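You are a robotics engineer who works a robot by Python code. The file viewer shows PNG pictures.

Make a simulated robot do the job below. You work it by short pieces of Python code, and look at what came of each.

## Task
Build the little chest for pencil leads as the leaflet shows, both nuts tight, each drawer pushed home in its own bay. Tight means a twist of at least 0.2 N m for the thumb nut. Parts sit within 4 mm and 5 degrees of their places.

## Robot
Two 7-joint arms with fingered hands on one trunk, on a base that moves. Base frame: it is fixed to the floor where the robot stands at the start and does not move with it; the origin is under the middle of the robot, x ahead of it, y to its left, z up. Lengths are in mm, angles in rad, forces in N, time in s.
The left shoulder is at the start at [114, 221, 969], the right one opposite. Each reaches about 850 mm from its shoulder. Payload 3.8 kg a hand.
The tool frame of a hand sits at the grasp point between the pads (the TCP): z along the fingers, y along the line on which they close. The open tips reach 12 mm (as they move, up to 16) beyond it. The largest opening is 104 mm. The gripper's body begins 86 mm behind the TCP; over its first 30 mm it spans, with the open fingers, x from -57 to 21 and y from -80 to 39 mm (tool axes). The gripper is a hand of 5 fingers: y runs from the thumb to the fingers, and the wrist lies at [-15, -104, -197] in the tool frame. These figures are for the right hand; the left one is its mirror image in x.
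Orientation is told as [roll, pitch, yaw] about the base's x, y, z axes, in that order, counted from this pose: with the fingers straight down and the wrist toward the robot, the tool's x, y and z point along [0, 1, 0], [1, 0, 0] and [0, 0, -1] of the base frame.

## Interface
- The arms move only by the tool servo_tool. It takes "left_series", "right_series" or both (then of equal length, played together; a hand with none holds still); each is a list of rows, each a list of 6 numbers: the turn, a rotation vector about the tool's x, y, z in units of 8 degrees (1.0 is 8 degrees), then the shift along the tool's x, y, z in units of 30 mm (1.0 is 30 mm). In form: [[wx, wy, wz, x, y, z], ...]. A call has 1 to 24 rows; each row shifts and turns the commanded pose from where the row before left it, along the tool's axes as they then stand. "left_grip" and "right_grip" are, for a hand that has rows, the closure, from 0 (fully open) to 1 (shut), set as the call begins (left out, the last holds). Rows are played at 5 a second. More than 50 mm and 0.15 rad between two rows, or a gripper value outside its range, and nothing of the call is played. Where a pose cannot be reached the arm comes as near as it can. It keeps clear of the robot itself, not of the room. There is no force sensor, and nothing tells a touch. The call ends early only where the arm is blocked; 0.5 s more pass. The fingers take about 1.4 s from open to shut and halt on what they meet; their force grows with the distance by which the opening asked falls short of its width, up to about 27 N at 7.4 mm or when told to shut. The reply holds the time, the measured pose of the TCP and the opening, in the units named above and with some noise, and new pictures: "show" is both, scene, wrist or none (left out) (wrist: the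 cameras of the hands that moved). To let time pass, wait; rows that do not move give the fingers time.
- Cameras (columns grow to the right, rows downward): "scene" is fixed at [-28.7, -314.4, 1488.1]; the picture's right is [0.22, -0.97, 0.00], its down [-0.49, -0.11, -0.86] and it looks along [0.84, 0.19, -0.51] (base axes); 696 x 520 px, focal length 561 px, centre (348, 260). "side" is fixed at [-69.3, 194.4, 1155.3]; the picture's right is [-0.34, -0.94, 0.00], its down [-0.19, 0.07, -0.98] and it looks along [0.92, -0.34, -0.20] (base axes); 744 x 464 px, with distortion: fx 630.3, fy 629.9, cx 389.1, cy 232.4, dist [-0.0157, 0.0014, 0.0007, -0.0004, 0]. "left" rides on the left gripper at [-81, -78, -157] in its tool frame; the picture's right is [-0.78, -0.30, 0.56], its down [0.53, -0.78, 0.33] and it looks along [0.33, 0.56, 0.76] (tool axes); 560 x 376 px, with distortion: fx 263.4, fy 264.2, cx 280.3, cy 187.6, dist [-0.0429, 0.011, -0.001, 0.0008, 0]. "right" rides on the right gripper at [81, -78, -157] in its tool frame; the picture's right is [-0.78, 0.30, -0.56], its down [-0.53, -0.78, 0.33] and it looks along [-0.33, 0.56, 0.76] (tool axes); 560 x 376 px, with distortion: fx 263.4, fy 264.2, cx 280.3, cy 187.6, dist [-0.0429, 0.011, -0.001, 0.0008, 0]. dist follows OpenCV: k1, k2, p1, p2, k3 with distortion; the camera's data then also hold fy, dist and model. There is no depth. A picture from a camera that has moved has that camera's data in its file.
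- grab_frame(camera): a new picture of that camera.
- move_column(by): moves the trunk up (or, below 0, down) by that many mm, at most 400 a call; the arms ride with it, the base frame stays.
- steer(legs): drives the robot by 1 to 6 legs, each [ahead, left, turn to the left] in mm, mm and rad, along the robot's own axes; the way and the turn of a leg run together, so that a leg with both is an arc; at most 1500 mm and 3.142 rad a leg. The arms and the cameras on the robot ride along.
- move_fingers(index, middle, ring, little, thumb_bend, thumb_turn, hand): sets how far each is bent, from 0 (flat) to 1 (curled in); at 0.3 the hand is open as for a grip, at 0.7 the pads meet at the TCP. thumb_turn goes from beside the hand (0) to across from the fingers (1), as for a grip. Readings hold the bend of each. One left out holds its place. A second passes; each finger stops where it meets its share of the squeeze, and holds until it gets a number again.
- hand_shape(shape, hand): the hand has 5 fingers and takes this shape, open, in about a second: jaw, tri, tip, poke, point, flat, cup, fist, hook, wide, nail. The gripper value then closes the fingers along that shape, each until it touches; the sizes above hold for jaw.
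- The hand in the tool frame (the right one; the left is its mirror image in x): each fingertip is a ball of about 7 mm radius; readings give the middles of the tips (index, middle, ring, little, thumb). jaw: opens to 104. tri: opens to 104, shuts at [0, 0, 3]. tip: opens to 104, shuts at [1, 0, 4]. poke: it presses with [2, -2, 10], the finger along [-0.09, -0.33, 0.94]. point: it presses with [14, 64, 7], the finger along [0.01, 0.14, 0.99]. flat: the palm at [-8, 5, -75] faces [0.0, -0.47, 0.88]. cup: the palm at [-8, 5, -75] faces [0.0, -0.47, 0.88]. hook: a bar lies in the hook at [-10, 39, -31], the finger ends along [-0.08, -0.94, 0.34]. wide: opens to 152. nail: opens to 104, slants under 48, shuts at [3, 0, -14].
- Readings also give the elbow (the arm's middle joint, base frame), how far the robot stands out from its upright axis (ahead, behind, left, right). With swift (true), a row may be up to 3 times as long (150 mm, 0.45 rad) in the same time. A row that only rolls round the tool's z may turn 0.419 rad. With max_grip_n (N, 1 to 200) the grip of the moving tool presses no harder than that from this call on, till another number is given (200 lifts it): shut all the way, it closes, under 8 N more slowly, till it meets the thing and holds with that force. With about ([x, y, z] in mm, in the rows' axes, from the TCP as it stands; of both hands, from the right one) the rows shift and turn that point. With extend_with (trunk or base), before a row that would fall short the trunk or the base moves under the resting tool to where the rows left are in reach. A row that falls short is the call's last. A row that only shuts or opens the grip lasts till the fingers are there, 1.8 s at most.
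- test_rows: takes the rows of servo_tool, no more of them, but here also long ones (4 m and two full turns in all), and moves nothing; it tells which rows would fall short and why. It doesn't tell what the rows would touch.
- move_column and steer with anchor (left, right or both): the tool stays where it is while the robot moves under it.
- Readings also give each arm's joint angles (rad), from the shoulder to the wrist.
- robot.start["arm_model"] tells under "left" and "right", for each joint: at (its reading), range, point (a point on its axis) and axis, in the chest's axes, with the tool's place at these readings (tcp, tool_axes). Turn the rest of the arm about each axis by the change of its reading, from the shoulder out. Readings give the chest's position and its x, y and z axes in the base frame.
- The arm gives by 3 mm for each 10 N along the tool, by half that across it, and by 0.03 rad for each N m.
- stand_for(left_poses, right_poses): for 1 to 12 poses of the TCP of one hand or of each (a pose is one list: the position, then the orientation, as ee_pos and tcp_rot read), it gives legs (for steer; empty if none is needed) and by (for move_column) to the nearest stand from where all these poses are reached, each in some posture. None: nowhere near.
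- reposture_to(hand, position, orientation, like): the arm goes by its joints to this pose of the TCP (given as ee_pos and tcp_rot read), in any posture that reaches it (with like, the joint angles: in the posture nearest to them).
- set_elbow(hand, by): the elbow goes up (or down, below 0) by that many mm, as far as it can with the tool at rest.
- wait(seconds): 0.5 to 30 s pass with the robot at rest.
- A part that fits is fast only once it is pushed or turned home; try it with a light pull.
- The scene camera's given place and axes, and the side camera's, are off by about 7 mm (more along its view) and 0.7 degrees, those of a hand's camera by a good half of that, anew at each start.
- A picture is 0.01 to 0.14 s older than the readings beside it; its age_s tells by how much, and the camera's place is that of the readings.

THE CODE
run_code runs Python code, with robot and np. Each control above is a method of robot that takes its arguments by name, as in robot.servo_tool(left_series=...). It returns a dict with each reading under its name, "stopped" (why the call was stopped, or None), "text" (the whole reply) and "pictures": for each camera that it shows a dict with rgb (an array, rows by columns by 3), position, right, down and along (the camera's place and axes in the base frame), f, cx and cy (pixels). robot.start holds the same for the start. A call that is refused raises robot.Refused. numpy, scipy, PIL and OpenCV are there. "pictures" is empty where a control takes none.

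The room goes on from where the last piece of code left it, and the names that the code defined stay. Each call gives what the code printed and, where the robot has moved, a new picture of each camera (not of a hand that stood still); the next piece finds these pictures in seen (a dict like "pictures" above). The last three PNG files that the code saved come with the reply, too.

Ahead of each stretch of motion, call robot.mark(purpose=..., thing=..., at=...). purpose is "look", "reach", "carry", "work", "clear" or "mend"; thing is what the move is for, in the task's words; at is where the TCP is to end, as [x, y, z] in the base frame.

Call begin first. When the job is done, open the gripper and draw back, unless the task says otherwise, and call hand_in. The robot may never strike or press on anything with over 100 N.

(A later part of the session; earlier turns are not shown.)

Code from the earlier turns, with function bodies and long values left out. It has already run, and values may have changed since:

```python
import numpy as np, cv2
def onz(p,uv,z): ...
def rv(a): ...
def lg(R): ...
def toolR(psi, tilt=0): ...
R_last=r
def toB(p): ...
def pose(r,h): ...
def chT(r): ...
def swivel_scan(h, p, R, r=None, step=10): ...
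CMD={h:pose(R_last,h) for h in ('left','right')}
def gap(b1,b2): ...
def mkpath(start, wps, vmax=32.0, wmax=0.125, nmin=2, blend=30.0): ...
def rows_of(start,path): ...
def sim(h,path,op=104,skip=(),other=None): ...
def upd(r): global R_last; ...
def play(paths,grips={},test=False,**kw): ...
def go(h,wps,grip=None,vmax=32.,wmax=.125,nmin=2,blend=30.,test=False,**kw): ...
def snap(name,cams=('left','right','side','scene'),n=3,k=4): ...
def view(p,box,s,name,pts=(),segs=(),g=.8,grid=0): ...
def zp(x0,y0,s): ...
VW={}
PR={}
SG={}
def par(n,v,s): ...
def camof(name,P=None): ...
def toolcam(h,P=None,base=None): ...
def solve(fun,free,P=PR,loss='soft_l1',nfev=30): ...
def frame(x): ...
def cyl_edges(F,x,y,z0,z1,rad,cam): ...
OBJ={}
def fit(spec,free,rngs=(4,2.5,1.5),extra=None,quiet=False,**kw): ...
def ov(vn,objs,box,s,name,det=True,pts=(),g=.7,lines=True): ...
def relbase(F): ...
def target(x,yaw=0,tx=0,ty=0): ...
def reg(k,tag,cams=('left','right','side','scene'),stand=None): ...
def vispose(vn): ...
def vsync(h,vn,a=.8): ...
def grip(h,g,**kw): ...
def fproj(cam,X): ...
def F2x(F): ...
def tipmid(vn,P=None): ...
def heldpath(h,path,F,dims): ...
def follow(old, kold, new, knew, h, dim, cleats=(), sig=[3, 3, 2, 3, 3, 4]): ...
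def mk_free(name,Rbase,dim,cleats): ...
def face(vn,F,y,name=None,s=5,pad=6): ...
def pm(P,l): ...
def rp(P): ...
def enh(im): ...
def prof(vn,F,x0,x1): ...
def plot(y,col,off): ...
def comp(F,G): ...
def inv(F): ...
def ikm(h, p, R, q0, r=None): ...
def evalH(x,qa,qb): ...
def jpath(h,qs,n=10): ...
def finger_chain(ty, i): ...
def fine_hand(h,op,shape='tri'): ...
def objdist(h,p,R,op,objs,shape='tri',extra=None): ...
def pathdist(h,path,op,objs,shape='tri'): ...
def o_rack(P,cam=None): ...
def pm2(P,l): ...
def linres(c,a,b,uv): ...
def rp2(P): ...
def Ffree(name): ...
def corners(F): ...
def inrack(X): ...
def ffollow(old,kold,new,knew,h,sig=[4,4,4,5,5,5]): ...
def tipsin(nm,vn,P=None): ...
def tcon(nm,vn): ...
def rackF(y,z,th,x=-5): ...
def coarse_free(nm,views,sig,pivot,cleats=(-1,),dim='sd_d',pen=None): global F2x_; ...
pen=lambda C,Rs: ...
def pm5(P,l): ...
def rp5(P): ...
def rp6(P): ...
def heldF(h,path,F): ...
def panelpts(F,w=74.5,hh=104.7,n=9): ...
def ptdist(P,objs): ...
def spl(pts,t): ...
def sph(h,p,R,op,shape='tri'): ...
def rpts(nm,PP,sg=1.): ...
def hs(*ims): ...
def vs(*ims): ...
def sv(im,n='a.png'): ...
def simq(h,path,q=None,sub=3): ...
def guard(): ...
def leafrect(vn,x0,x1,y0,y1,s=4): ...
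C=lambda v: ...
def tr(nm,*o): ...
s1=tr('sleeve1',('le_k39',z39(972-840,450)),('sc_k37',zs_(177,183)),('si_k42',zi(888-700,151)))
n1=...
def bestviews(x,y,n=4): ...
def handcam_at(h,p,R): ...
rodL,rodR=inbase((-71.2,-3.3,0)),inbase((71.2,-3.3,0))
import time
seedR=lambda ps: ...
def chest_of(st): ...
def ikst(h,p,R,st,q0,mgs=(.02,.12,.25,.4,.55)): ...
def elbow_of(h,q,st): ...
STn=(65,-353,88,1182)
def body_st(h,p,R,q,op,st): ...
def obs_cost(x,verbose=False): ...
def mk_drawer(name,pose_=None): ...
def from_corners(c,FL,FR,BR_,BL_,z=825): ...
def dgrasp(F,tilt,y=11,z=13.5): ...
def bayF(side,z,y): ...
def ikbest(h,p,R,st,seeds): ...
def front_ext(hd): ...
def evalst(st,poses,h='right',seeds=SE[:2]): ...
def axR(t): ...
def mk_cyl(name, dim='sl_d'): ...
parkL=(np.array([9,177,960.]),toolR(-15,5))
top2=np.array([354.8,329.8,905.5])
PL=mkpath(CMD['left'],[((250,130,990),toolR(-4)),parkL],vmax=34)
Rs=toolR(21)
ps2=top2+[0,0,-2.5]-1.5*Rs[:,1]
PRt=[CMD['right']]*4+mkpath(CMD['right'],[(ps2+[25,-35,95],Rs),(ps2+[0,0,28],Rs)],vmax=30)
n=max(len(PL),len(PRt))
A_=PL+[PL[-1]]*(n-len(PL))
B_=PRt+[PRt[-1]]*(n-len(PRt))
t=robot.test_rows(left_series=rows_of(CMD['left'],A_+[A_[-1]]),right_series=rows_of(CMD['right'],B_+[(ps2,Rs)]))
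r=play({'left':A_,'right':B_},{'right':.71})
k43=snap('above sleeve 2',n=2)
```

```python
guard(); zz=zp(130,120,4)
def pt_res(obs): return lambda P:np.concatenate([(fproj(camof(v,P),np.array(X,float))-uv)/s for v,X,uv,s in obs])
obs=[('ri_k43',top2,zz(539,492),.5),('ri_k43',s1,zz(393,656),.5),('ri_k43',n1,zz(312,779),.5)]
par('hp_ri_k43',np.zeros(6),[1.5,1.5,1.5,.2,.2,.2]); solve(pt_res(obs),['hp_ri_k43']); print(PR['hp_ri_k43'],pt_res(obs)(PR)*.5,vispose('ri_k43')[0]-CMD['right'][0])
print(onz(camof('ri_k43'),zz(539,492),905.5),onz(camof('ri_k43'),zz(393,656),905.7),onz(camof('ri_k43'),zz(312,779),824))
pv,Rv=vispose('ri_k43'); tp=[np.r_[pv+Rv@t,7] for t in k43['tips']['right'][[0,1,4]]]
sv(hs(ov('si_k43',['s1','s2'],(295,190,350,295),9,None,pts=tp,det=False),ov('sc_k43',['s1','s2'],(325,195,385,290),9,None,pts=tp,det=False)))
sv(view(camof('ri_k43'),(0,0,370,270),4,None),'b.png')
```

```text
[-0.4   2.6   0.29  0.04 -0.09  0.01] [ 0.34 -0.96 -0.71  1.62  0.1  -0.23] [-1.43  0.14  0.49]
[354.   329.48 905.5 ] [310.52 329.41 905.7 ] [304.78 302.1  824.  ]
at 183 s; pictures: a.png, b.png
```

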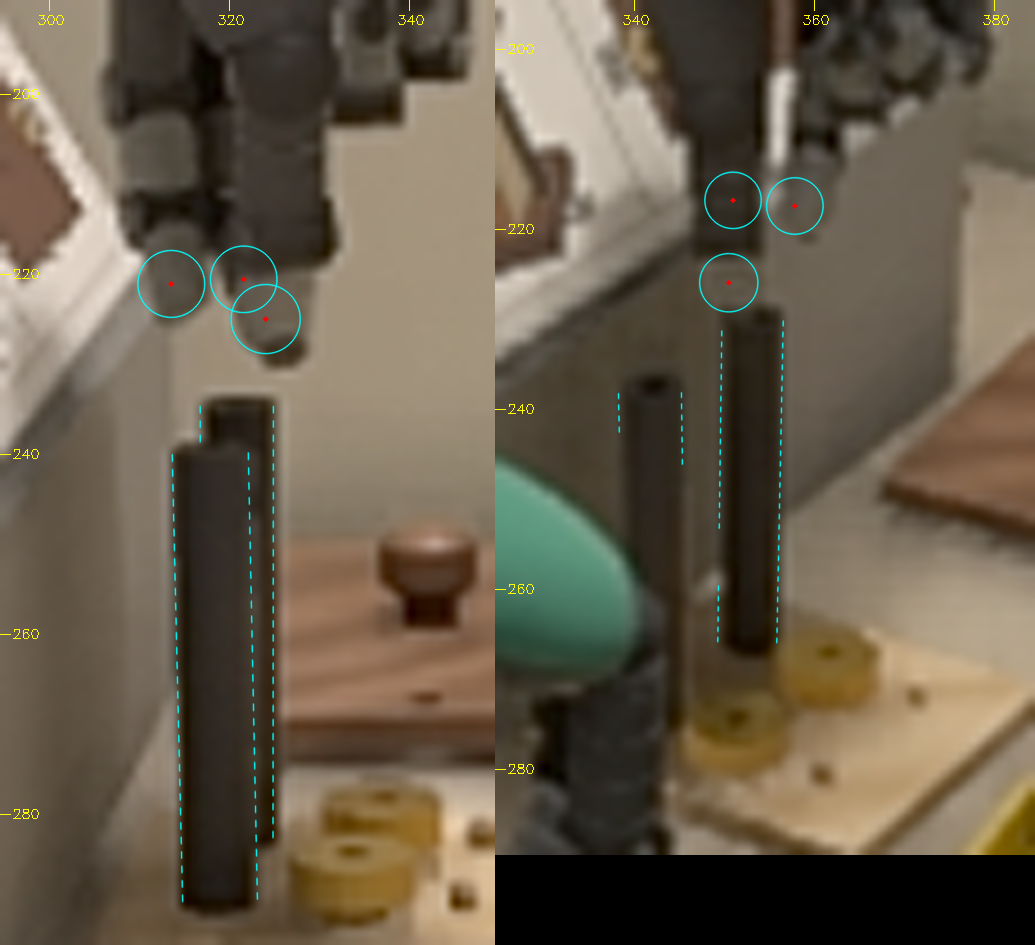

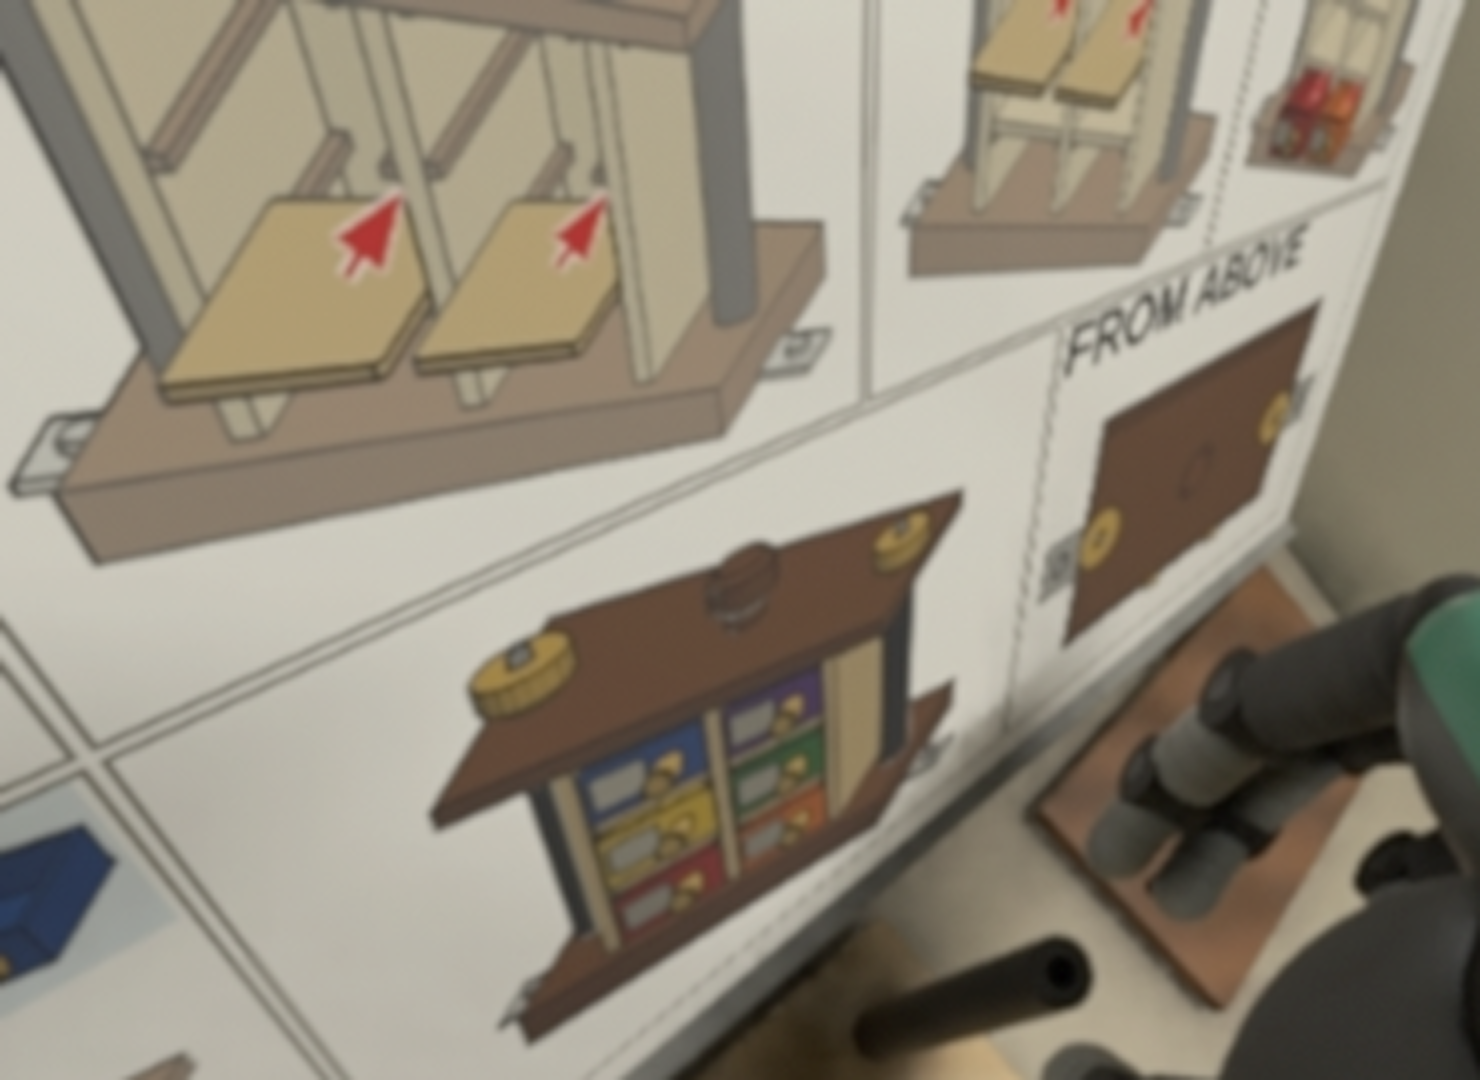

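```python
guard(); pv,Rv=vispose('ri_k43'); CMD['right']=(pv+[0,-.8,0],CMD['right'][1])
top2=np.array([354.2,329.5,905.5]); ps2=top2+[0,0,-3]-1.3*Rs[:,1]
robot.mark(purpose='reach',thing='sleeve',at=toB(ps2))
r=go('right',[(ps2+[0,0,14],Rs),(ps2,Rs)],grip=.76,vmax=9,blend=4)
r=grip('right',1.0,max_grip_n=8)
k44=snap('sleeve 2 gripped',n=1,cams=('right','side','scene')); reg(k44,'k44'); print(k44['tips']['right'][[0,1,4]])
sv(hs(view(camof('ri_k44'),(170,170,350,330),5,None),view(camof('si_k44'),(295,200,350,295),8,None)))
```

```text
right t 184.2 pos [355.05 329.62 902.  ] err [ 2.06  0.58 -0.5 ] rot err deg [-0.04 -0.2   0.36] w 25.3 q [1.573, 0.302, -1.646, 0.737, -2.213, 1.47, -1.464] elbow [ 359.31  -31.57 1145.9 ] chest [  66.29 -345.78 1183.  ]  
grip 8.2 [  8.9  10.4   4.6  -8.5   9.6   3.6  -1.1 -14.1   2.5] 
[[  7.6  10.3   3.8]
 [ -9.2   7.4   4.6]
 [  1.  -12.8   2.6]]
at 186 s; pictures: scene, right, side, a.png
```

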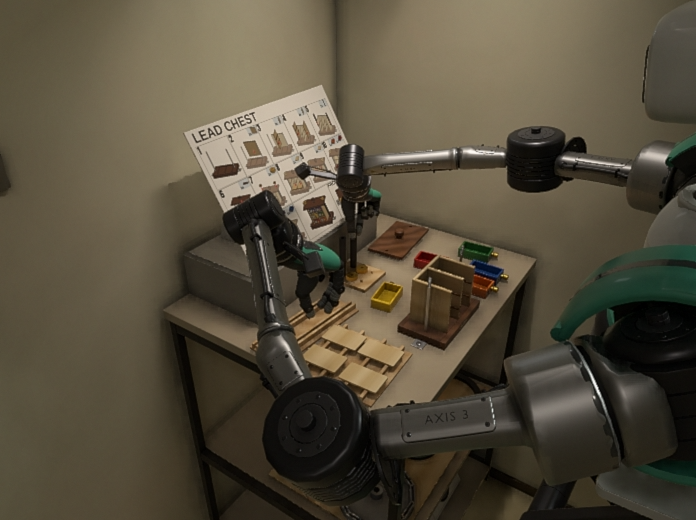

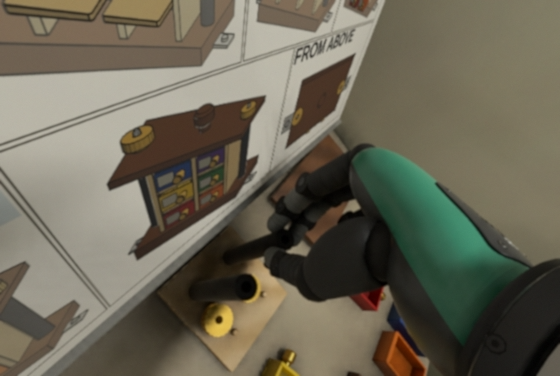

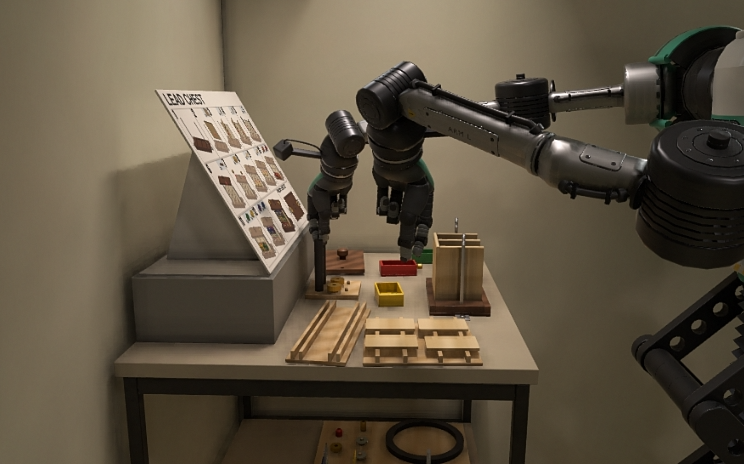

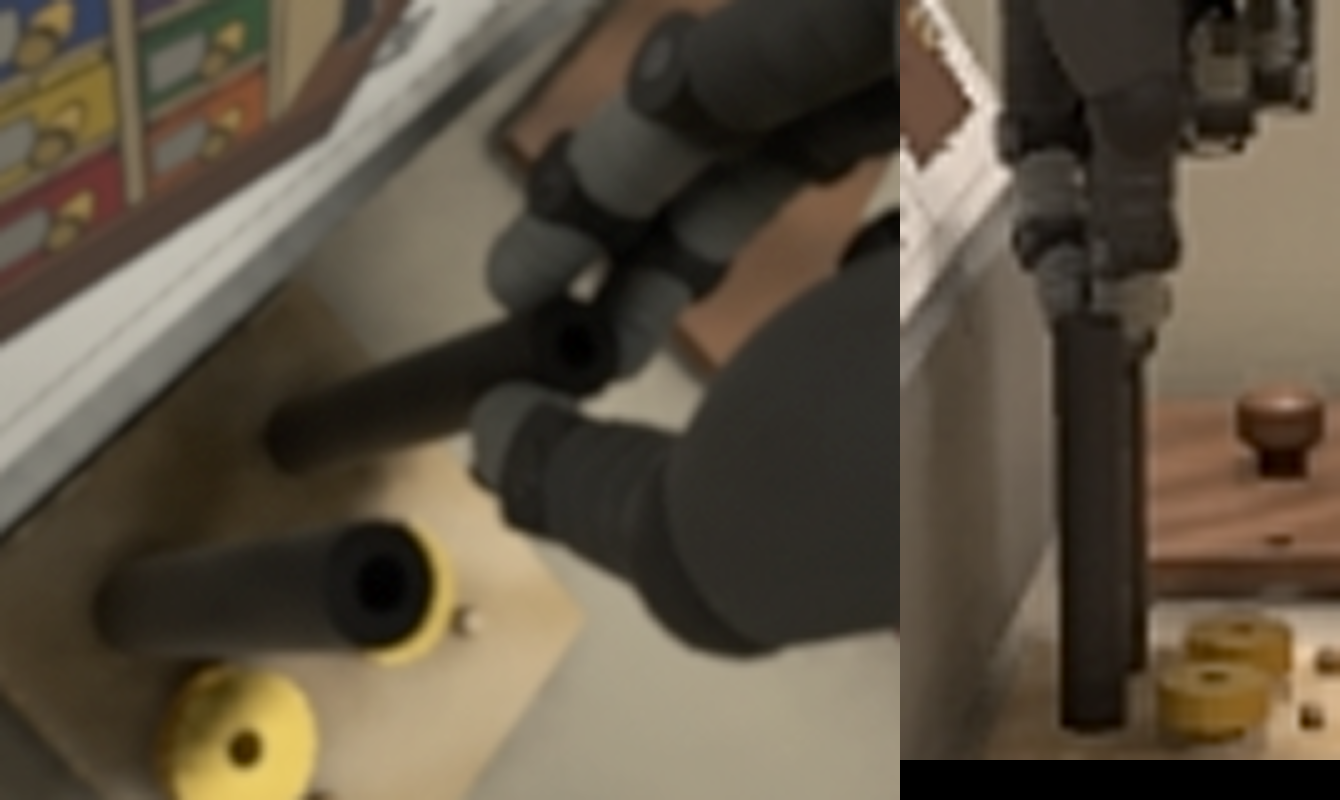

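```python
guard(); pS,RS=CMD['right']; Rp=toolR(78); hov=np.r_[rodR[:2],939+9+92.5]-1.0*Rp[:,1]
PRt=mkpath(CMD['right'],[(pS+[0,0,42],RS),((357,270,1020),toolR(40)),((361,150,1048),toolR(68)),(hov,Rp)],vmax=24,wmax=.1,blend=14)
PRt=[(pS+[0,0,3],RS)]+PRt
print(len(PRt),sim('right',PRt,op=10,skip=('sleeves',)))
t=robot.test_rows(right_series=rows_of(CMD['right'],PRt+[(hov-[0,0,130],Rp)])); print(t['text'][:200]); assert t['text'].startswith('every')
robot.mark(purpose='carry',thing='sleeve',at=toB(hov))
r=play({'right':PRt})
k45=snap('sleeve 2 over rod',n=2); reg(k45,'k45'); print(k45['tips']['right'][[0,1,4]])
par('sa',np.r_[rodR[:2],948,0,0],[4,4,3,4,4]); OBJ['sa']=mk_cyl('sa')
sv(hs(ov('ri_k45',['sa','base','rods','bk','dv','pl4','pr4'],(60,170,340,376),4,None,det=False),ov('si_k45',['sa','rods'],(425,140,495,250),8,None,det=False)))
```

```text
17 ({'stand': 19, 'rwall': 5, 'leaflet': 22}, np.float64(0.0), array([ 1.82,  1.46, -1.51,  2.33, -1.98,  1.38, -2.07]))
every row is in reach
right fingertips at the last pose, as now bent (base frame): [[972.0, -311.0, 905.0], [984.0, -323.0, 905.0], [990.0, -344.0, 970.0], [999.0, -350.0, 975.0], [965.0, -335.0, 906.
right t 189.9 pos [ 364.66   76.34 1039.4 ] err [ 2.2  -0.23 -1.1 ] rot err deg [-0.15 -0.44  0.08] w 7.9 q [1.792, 1.454, -1.484, 2.327, -1.986, 1.388, -2.08] elbow [ 576.75 -268.2  1188.1 ] chest [  66.29 -345.78 1183.  ]  
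[[  9.6  10.8   3. ]
 [ -9.2   7.4   4.6]
 [  0.2 -13.4   2.8]]
at 191 s; pictures: scene, right, side, a.png
```

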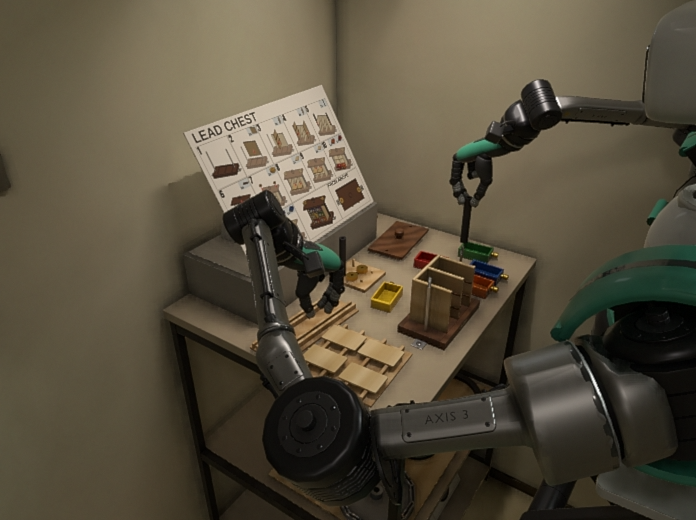

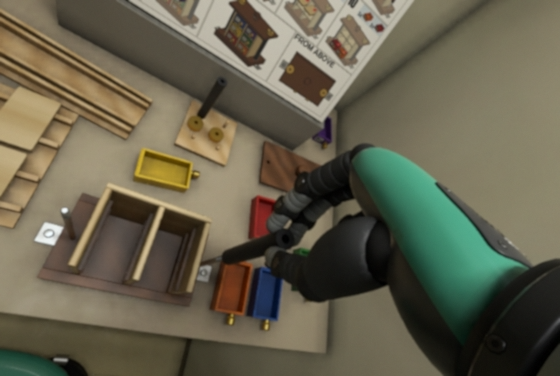

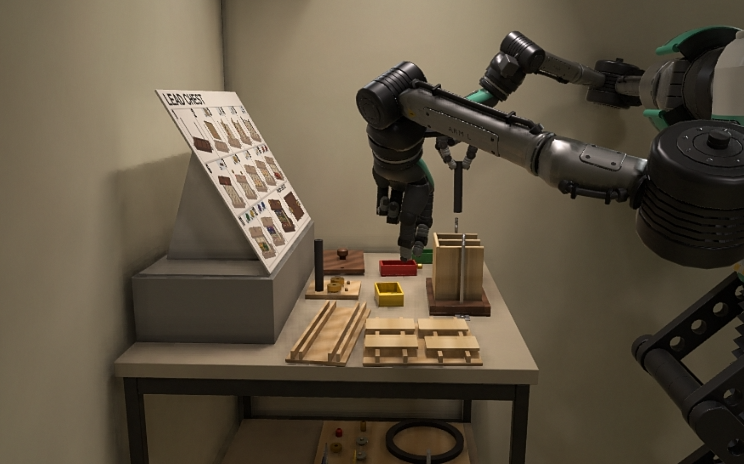

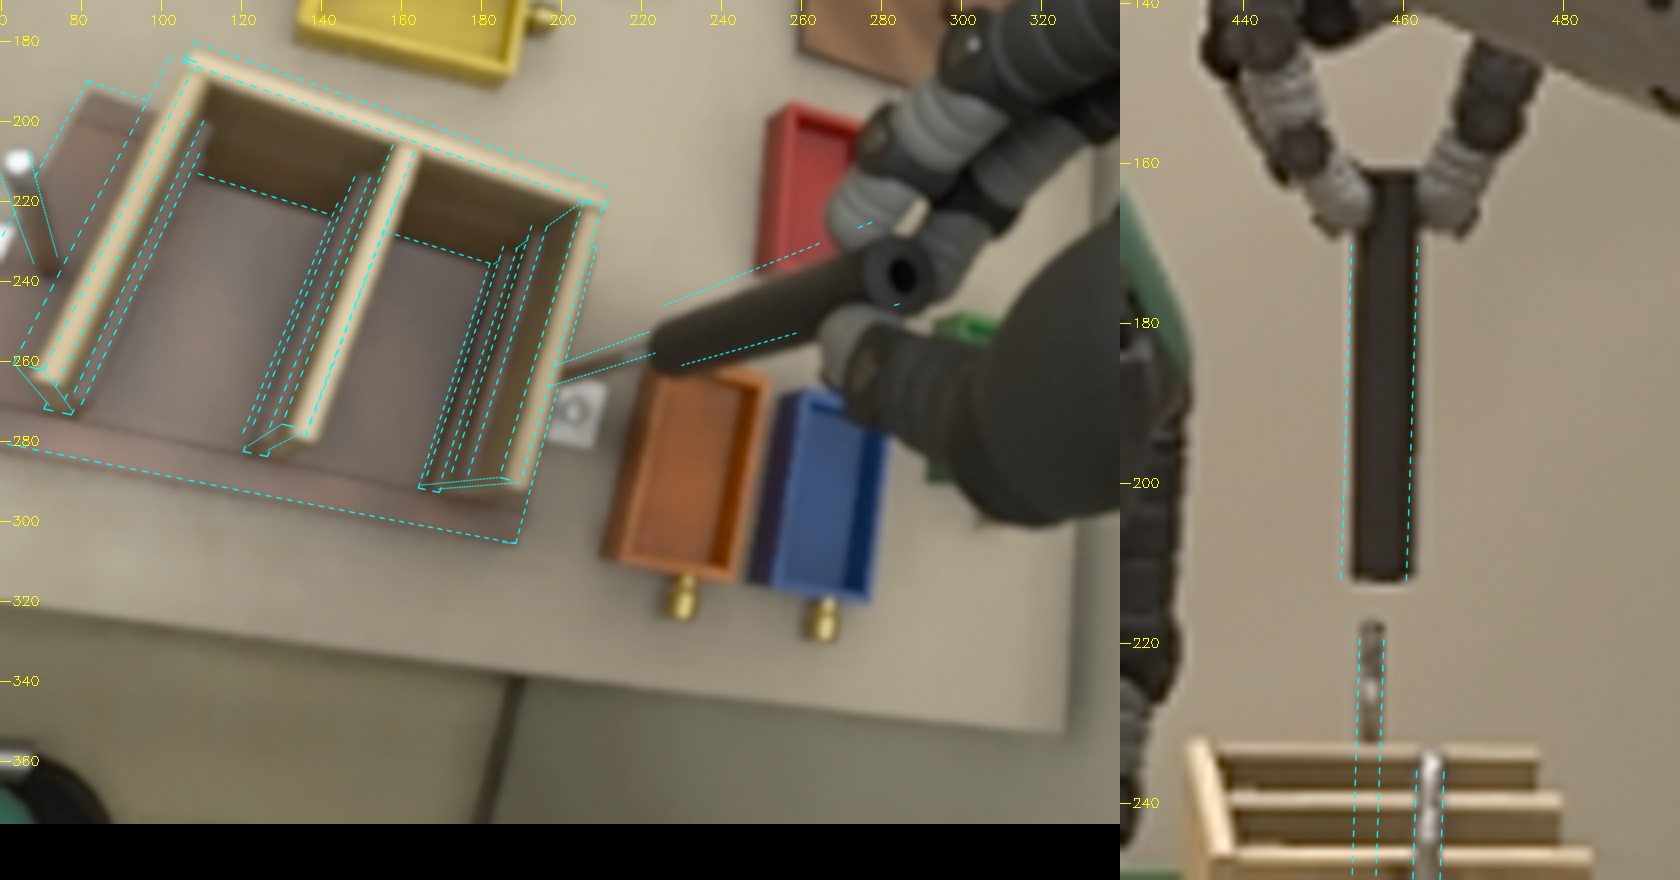

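```python
guard(); print(R_last['stands out'])
sv(hs(view(camof('le_k39'),(400,100,560,230),5,None,grid=10,g=.6),view(camof('le_k43'),(380,0,560,130),5,None,grid=10,g=.6)))
par('sl_d',[7.1,95.5],[.3,1.])
fit({'ri_k45':(['base','rods','bk','dv','pl4','pr4','lstand'],['sa'])},['hp_ri_k45'],rngs=(4,2.5))
zz=zp(60,170,4); zi=zp(425,140,8)
def cyl_pts(nm,obs):
    def f(P):
        R=axR(P[nm][3:5]); return np.concatenate([(fproj(camof(v,P),P[nm][:3]+R[:,2]*(P['sl_d'][1] if t else 0))-uv)/s for v,t,uv,s in obs])
    return f
fx=cyl_pts('sa',[('ri_k45',1,zz(901,273),.5),('si_k45',0,zi(1384-1120,577),.4),('si_k45',1,zi(1391-1120,173),.8)])
solve(fx,['sa']); 
fit({'ri_k45':(['sa','base','rods','bk','dv','pl4','pr4','lstand'],[]),'si_k45':(['sa'],[]),'sc_k45':(['sa'],[])},['sa','sl_d','hp_ri_k45'],rngs=(2,1.5),extra=fx)
print(PR['sa'][:3]-np.r_[rodR[:2],939],fx(PR))
sv(hs(ov('ri_k45',['sa','rods'],(180,215,310,290),7,None),ov('si_k45',['sa','rods'],(435,150,480,240),8,None),ov('sc_k45',['sa','rods'],(445,185,490,275),8,None)),'b.png')
```

```text
[593.0, 361.0, 446.0, 575.0]
hp_ri_k45 [ 0.09  2.86 -2.78 -0.26  0.29 -0.29] +- [0.21 0.19 0.27 0.06 0.07 0.03]
   ri_k45 500 1.2
sa [361.44  75.55 949.29  -1.03   1.19] +- [0.52 0.24 0.67 0.28 0.54]
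sl_d [ 7.32 94.85] +- [0.07 0.78]
hp_ri_k45 [-0.19  2.64 -2.37 -0.22  0.23 -0.34] +- [0.2  0.16 0.27 0.05 0.07 0.03]
   ri_k45 489 0.78   si_k45 30 0.29   sc_k45 24 0.36
[-1.22 -2.   10.29] [ 0.55  1.05 -0.49  0.65 -0.55 -0.36]
at 191 s; pictures: a.png, b.png
```

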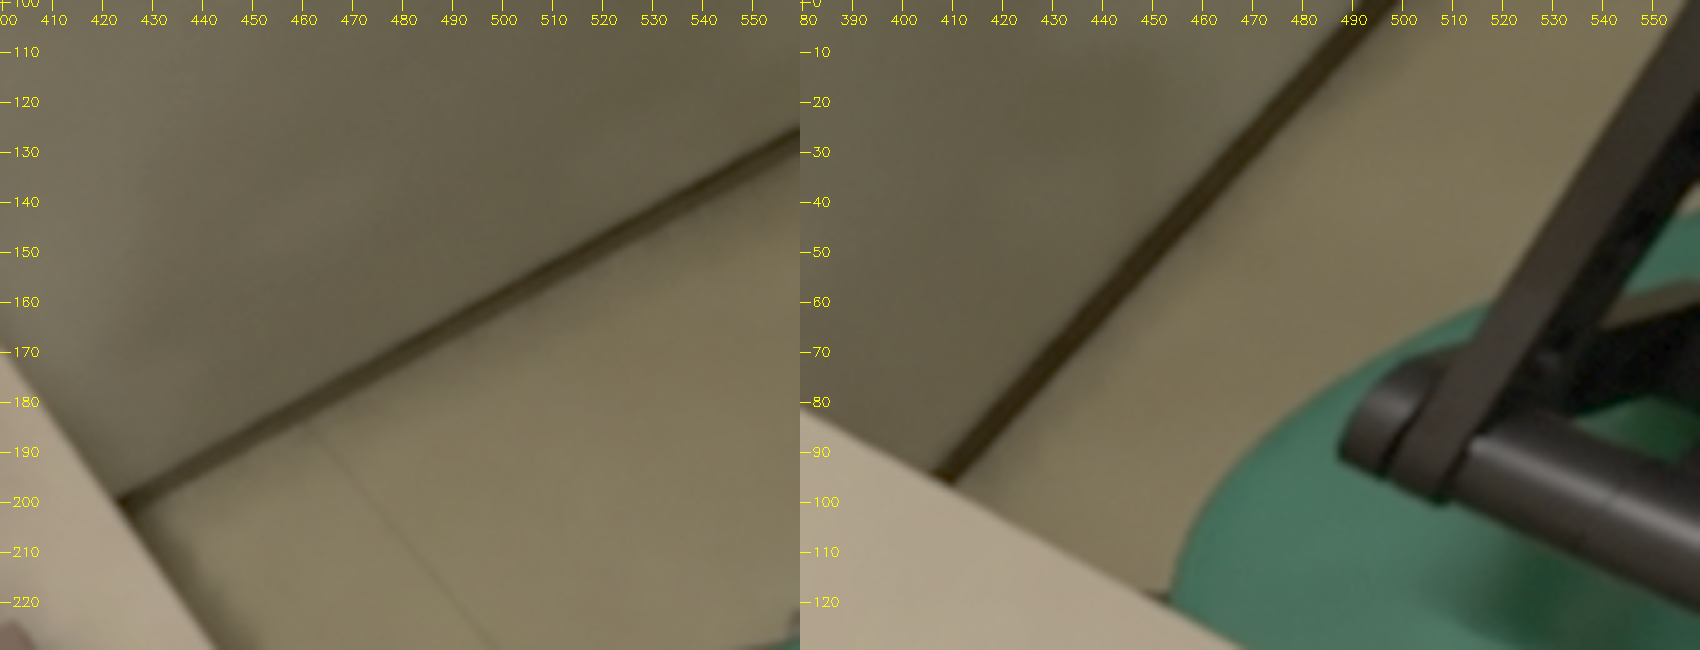

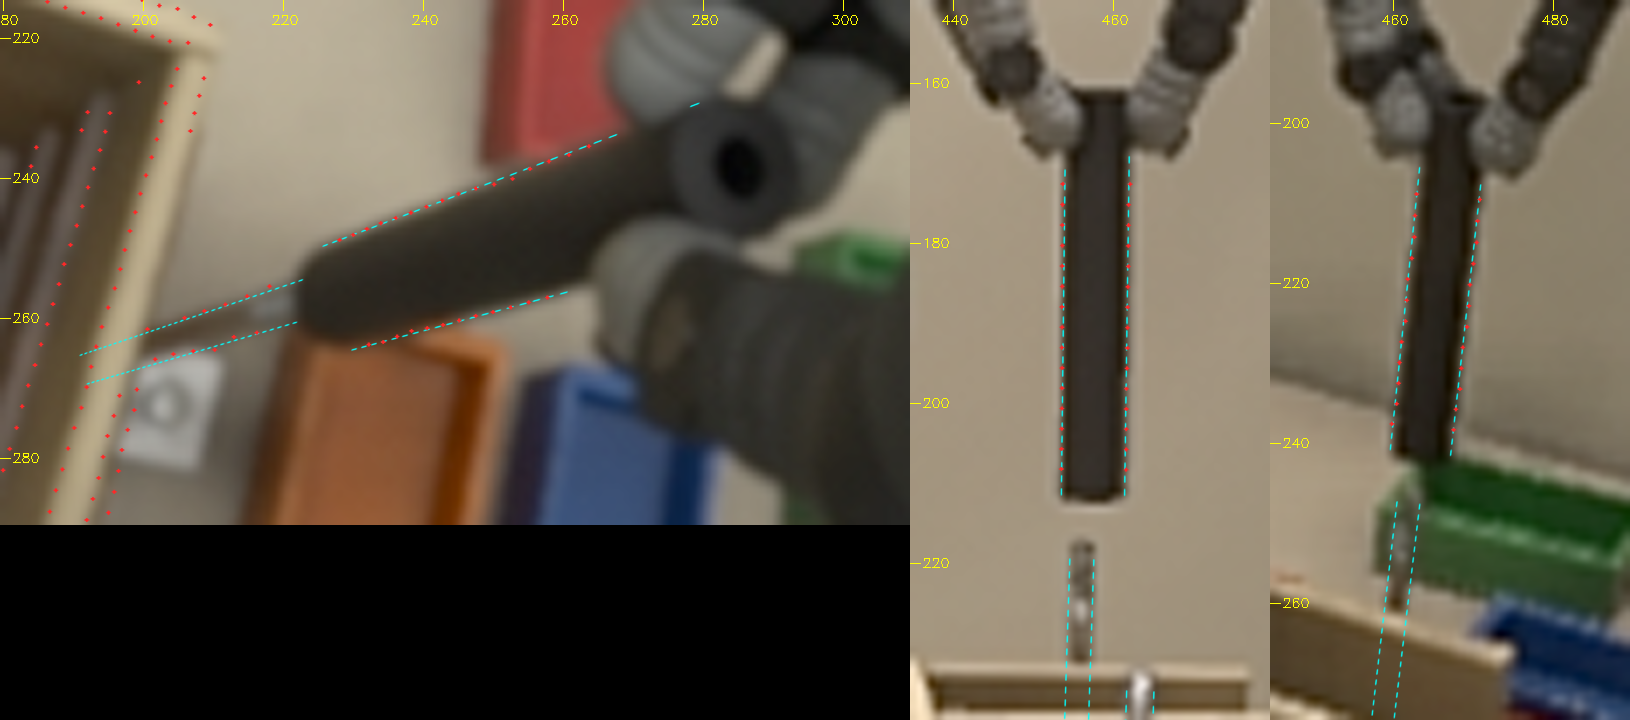

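```python
guard()
za=zp(400,100,5); zb=zp(380,0,5)
for v,uv in (('le_k39',za(135,512)),('le_k39',za(798,148)),('le_k43',zb(953-800,487)),('le_k43',zb(1400-800,2))): print('skirting foot',onz(camof(v),uv,0))
for n_k in ('bk','dv','pl4','pr4'): par(n_k,PR[n_k],[.5,.5,.5,2,.5,.7])
par('cam_right',PR['cam_right'],[3,3,3,.4,.4,.4])
spec={'ri_k30':(['base','rods','lstand'],['bk','dv','ph']),'ri_k31':(['base','rods','lstand'],['bk','dv','ph']),'ri_k33':(['base','rods'],['bk','dv','pl1']),'ri_k34':(['base','rods'],['bk','dv','pl2']),'ri_k36':(['base','rods'],['bk','dv','pl4']),'ri_k37':(['lstand','base'],['bk','dv','pl4']),'ri_k43':(['lstand'],[]),'ri_k45':(['base','rods','lstand','bk','dv','pl4','pr4'],['sa']),'si_k45':(['bk','dv','pl4','pr4'],['base','rods']),'sc_k45':(['bk','dv','pl4','pr4'],['base','rods'])}
for v in spec:
    if v[:2]=='ri': SG['hp_'+v]=(np.zeros(6),np.array([1.1,1.1,1.1,.2,.2,.2]))
obs43=[('ri_k43',np.array([354.7,329.8,905.4]),zp(130,120,4)(539,492),1.),('ri_k43',s1,zp(130,120,4)(393,656),1.),('ri_k43',n1,zp(130,120,4)(312,779),1.)]
t0=time.time(); fit(spec,['cam_right','bk','dv','pl4','pr4']+['hp_'+v for v in spec if v[:2]=='ri'],rngs=(2.5,1.5),extra=pt_res(obs43)); print(time.time()-t0)
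for n_k in ('bk','dv','pl4','pr4'): print(n_k,relbase(frame(PR[n_k])))
tp=[np.r_[vispose('ri_k45')[0]+vispose('ri_k45')[1]@t,7] for t in k45['tips']['right'][[0,1,4]]]
ov('ri_k45',['base','rods','bk','dv','pl4','pr4'],(30,170,310,320),5,'a.png',pts=tp);
```

```text
skirting foot [648.46 -62.67   0.  ]
skirting foot [ 644.89 -569.59    0.  ]
skirting foot [ 643.77 -269.81    0.  ]
skirting foot [ 636.75 -765.87    0.  ]
cam_right [ 4.24  0.98  0.33  0.19  0.04 -0.33] +- [0.56 0.55 0.48 0.09 0.1  0.08]
bk [292.89 119.51 807.95   0.38   0.19  -0.83] +- [0.43 0.38 0.4  0.26 0.28 0.18]
dv [291.03  79.62 807.19  -0.29  -0.19 -91.01] +- [0.37 0.43 0.42 0.25 0.26 0.22]
pl4 [240.05  79.7  808.8   -2.6    0.34  89.29] +- [0.26 0.33 0.5  0.2  0.3  0.2 ]
pr4 [343.41  78.5  808.55   0.65  -0.   -91.08] +- [0.36 0.43 0.39 0.25 0.27 0.26]
hp_ri_k30 [-0.86  0.38  0.99 -0.15 -0.05  0.12] +- [0.57 0.49 0.5  0.12 0.14 0.09]
hp_ri_k31 [ 0.38  0.83 -0.63  0.07 -0.13  0.01] +- [0.52 0.51 0.55 0.14 0.13 0.1 ]
hp_ri_k33 [-1.53 -0.88  2.07  0.01 -0.07 -0.07] +- [0.47 0.46 0.61 0.13 0.14 0.1 ]
hp_ri_k34 [-0.59  0.03  0.31  0.11  0.16  0.09] +- [0.47 0.45 0.58 0.13 0.14 0.1 ]
hp_ri_k36 [-0.29 -0.33  1.72  0.07  0.09  0.09] +- [0.46 0.44 0.57 0.12 0.15 0.1 ]
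hp_ri_k37 [ 1.3  -0.69 -0.49 -0.14 -0.24  0.06] +- [0.7  0.72 0.55 0.16 0.16 0.09]
hp_ri_k43 [-0.2   2.03  0.33  0.01 -0.03 -0.1 ] +- [0.65 0.43 0.95 0.19 0.19 0.1 ]
hp_ri_k45 [ 0.07  2.15 -2.84 -0.18  0.11 -0.25] +- [0.56 0.48 0.56 0.11 0.13 0.08]
   ri_k30 214 0.43   ri_k31 136 0.54   ri_k33 221 0.42   ri_k34 238 0.42   ri_k36 234 0.37   ri_k37 70 0.15   ri_k43 141 0.16   ri_k45 536 0.68   si_k45 57 0.3   sc_k45 48 0.57
5.5476837158203125
bk (array([ 0.97, 37.9 , -9.95]), array([ 0.38,  0.19, -0.21]))
dv (array([ -0.45,  -2.02, -10.72]), array([ -0.29,  -0.19, -90.38]))
pl4 (array([-51.43,  -2.5 ,  -9.11]), array([-2.6 ,  0.34, 89.91]))
pr4 (array([51.94, -2.56, -9.36]), array([  0.65,  -0.  , -90.45]))
at 191 s; pictures: a.png
```

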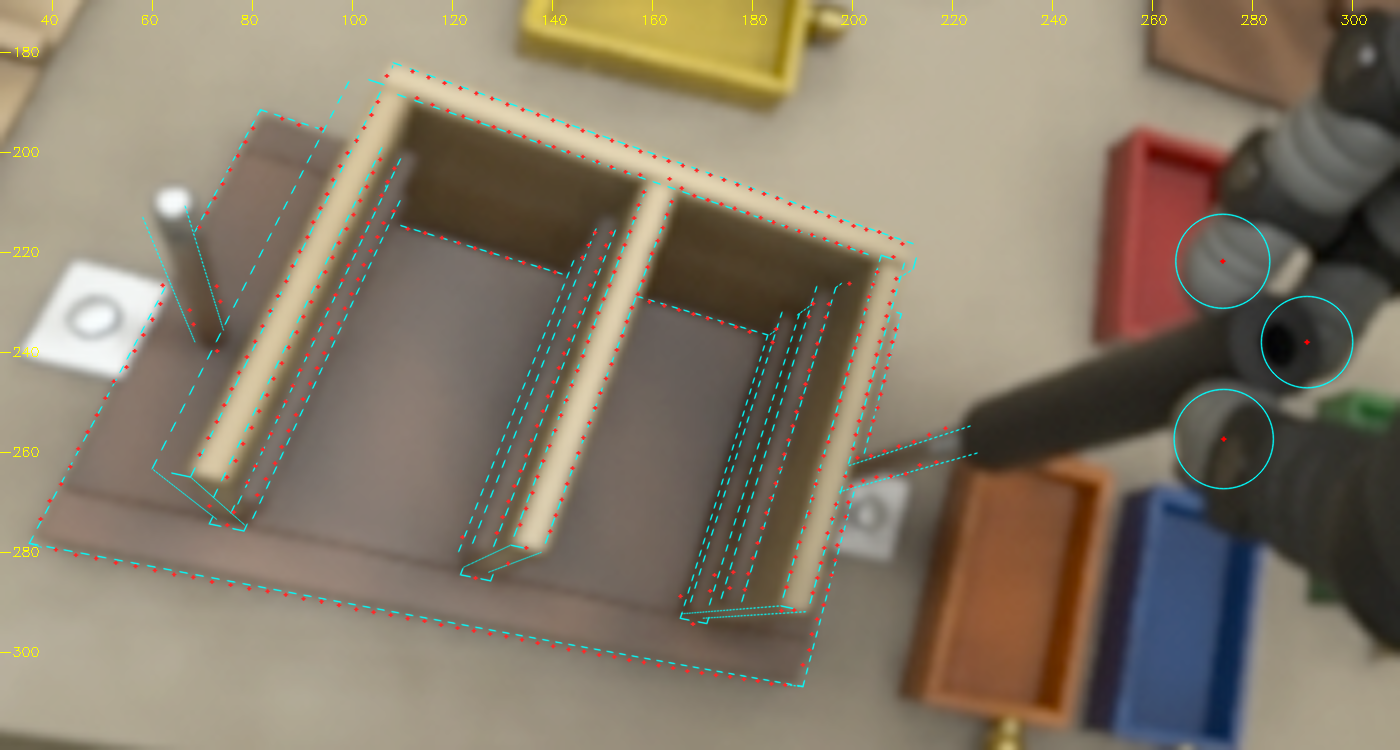

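```python
guard()
sv(hs(*[view(camof(v),(250,185,320,300),6,None,grid=10) for v in ('ri_k30','ri_k31','ri_k37','ri_k43')]))
qR=np.array(R_last['right_joint angles']); c0,Rc=chT(R_last)
```

```text
at 191 s; pictures: a.png
```

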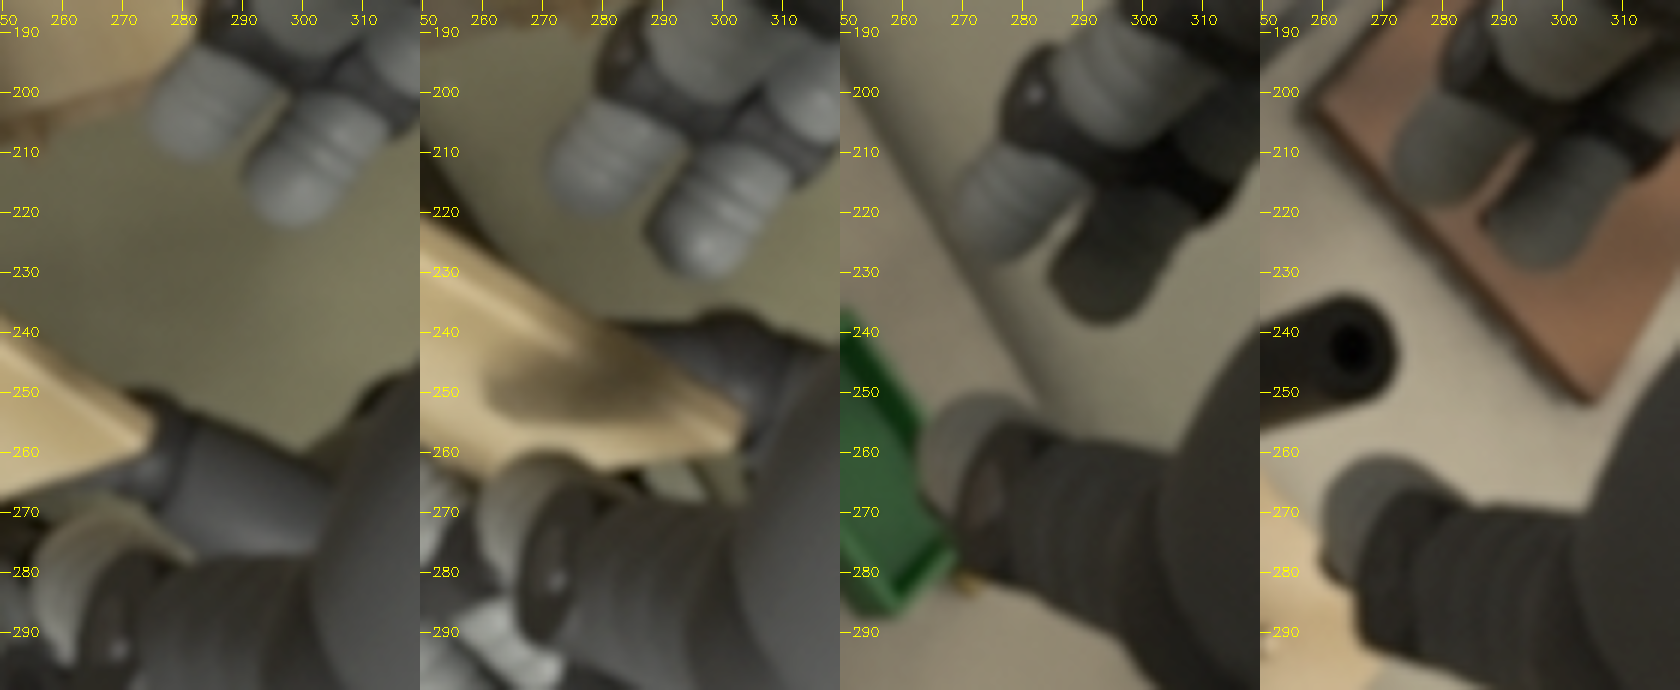

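```python
guard()
TO={'ri_k30':[(282.3,203.0),(298.5,214.2),(265.1,278.4)],'ri_k31':[(278.7,211.8),(295.8,222.4),(269.1,269.7)],'ri_k37':[(277.2,219.8),(293.2,229.8),(272.1,259.6)],'ri_k43':[(280,210.3),(295.3,220.7),(269.9,270.6)]}
def tipres(P):
    c=toolcam('right',P,VW['ri_k45']['pic']); return np.concatenate([(fproj(c,VW[v]['tips'][[0,1,4]])-np.array(uv)).ravel() for v,uv in TO.items()])/.9
print(tipres(PR).reshape(-1,2).mean(0)*.9)
par('pl4',F2x(target((-52.2,-2.6,-10.4),90)),[.5,.5,.5,2,.5,.7]); par('pr4',F2x(target((52.2,-2.6,-10.4),-90)),[.5,.5,.5,2,.5,.7]); par('dv',F2x(target((0,-2.6,-10.4),-90)),[.5,.5,.5,2,.5,.7]); par('bk',PR['bk']*[1,1,0,1,1,1]+[0,0,807.5,0,0,0],[1,.5,.5,2,.5,.7])
for v in spec:
    if v[:2]=='ri': SG['hp_'+v]=(np.zeros(6),np.array([1.4,1.4,1.4,.25,.25,.25]))
fit(spec,['cam_right','bk','dv','pl4','pr4']+['hp_'+v for v in spec if v[:2]=='ri'],rngs=(2.5,1.5,1.5),extra=lambda P:np.r_[pt_res(obs43)(P),tipres(P)])
print(tipres(PR).reshape(-1,2).mean(0)*.9)
for n_k in ('bk','dv','pl4','pr4'): print(n_k,relbase(frame(PR[n_k])))
tp=[np.r_[vispose('ri_k45')[0]+vispose('ri_k45')[1]@t,7] for t in k45['tips']['right'][[0,1,4]]]
ov('ri_k45',['base','rods','bk','dv','pl4','pr4'],(30,170,310,320),5,'a.png',pts=tp);
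for z in (1040,905):
    print(z,[(m,e.round().tolist()) for m,q,e in sorted(swivel_scan('right',np.r_[rodR[:2],z],Rp),key=lambda t:t[2][2]) if q[4]<0][::2])
```

```text
[-0.05 -0.11]
cam_right [ 4.79  0.83  0.13  0.2  -0.02 -0.28] +- [0.46 0.44 0.48 0.1  0.11 0.09]
bk [292.47 119.57 807.51   0.5   -0.09  -0.83] +- [0.67 0.38 0.39 0.26 0.36 0.19]
dv [290.7   79.19 807.36   0.29  -0.19 -91.  ] +- [0.37 0.43 0.44 0.23 0.29 0.22]
pl4 [239.59  79.45 807.81  -0.23   0.49  89.39] +- [0.36 0.33 0.43 0.22 0.25 0.2 ]
pr4 [343.27  78.46 807.35   1.13   0.12 -91.03] +- [0.38 0.42 0.45 0.25 0.27 0.26]
hp_ri_k30 [-1.18  0.52  0.95 -0.19 -0.03  0.06] +- [0.62 0.4  0.48 0.13 0.16 0.11]
hp_ri_k31 [-0.09  0.89 -0.74  0.06 -0.13 -0.06] +- [0.55 0.47 0.56 0.17 0.15 0.11]
hp_ri_k33 [-1.49 -1.21  1.89  0.07 -0.04 -0.1 ] +- [0.39 0.38 0.67 0.14 0.17 0.11]
hp_ri_k34 [-0.36 -0.44 -0.15  0.24  0.26  0.07] +- [0.37 0.35 0.62 0.15 0.16 0.11]
hp_ri_k36 [-0.19 -0.66  1.55  0.15  0.14  0.07] +- [0.38 0.31 0.61 0.14 0.17 0.11]
hp_ri_k37 [ 1.38 -0.72 -0.74 -0.15 -0.24  0.04] +- [0.81 0.85 0.57 0.19 0.19 0.1 ]
hp_ri_k43 [-0.24  1.82  0.52 -0.   -0.06 -0.11] +- [0.67 0.29 1.14 0.24 0.24 0.12]
hp_ri_k45 [-2.    1.67 -3.03 -0.08 -0.33 -0.34] +- [0.46 0.37 0.59 0.13 0.13 0.1 ]
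   ri_k30 213 0.42   ri_k31 136 0.55   ri_k33 214 0.4   ri_k34 239 0.41   ri_k36 236 0.36   ri_k37 70 0.14   ri_k43 140 0.16   ri_k45 538 0.61   si_k45 52 0.31   sc_k45 54 0.48
[0.12 0.09]
bk (array([  0.55,  37.96, -10.4 ]), array([ 0.5 , -0.09, -0.21]))
dv (array([ -0.78,  -2.45, -10.55]), array([  0.29,  -0.19, -90.37]))
pl4 (array([-51.89,  -2.75, -10.1 ]), array([-0.23,  0.49, 90.01]))
pr4 (array([ 51.79,  -2.6 , -10.56]), array([  1.13,   0.12, -90.4 ]))
1040 [(0.18, [565.0, -246.0, 1106.0]), (0.03, [578.0, -267.0, 1196.0]), (0.03, [574.0, -274.0, 1234.0])]
905 [(0.09, [450.0, -295.0, 934.0]), (0.2, [577.0, -265.0, 1159.0]), (0.03, [576.0, -258.0, 1185.0]), (0.2, [563.0, -238.0, 1249.0])]
at 191 s; pictures: a.png
```

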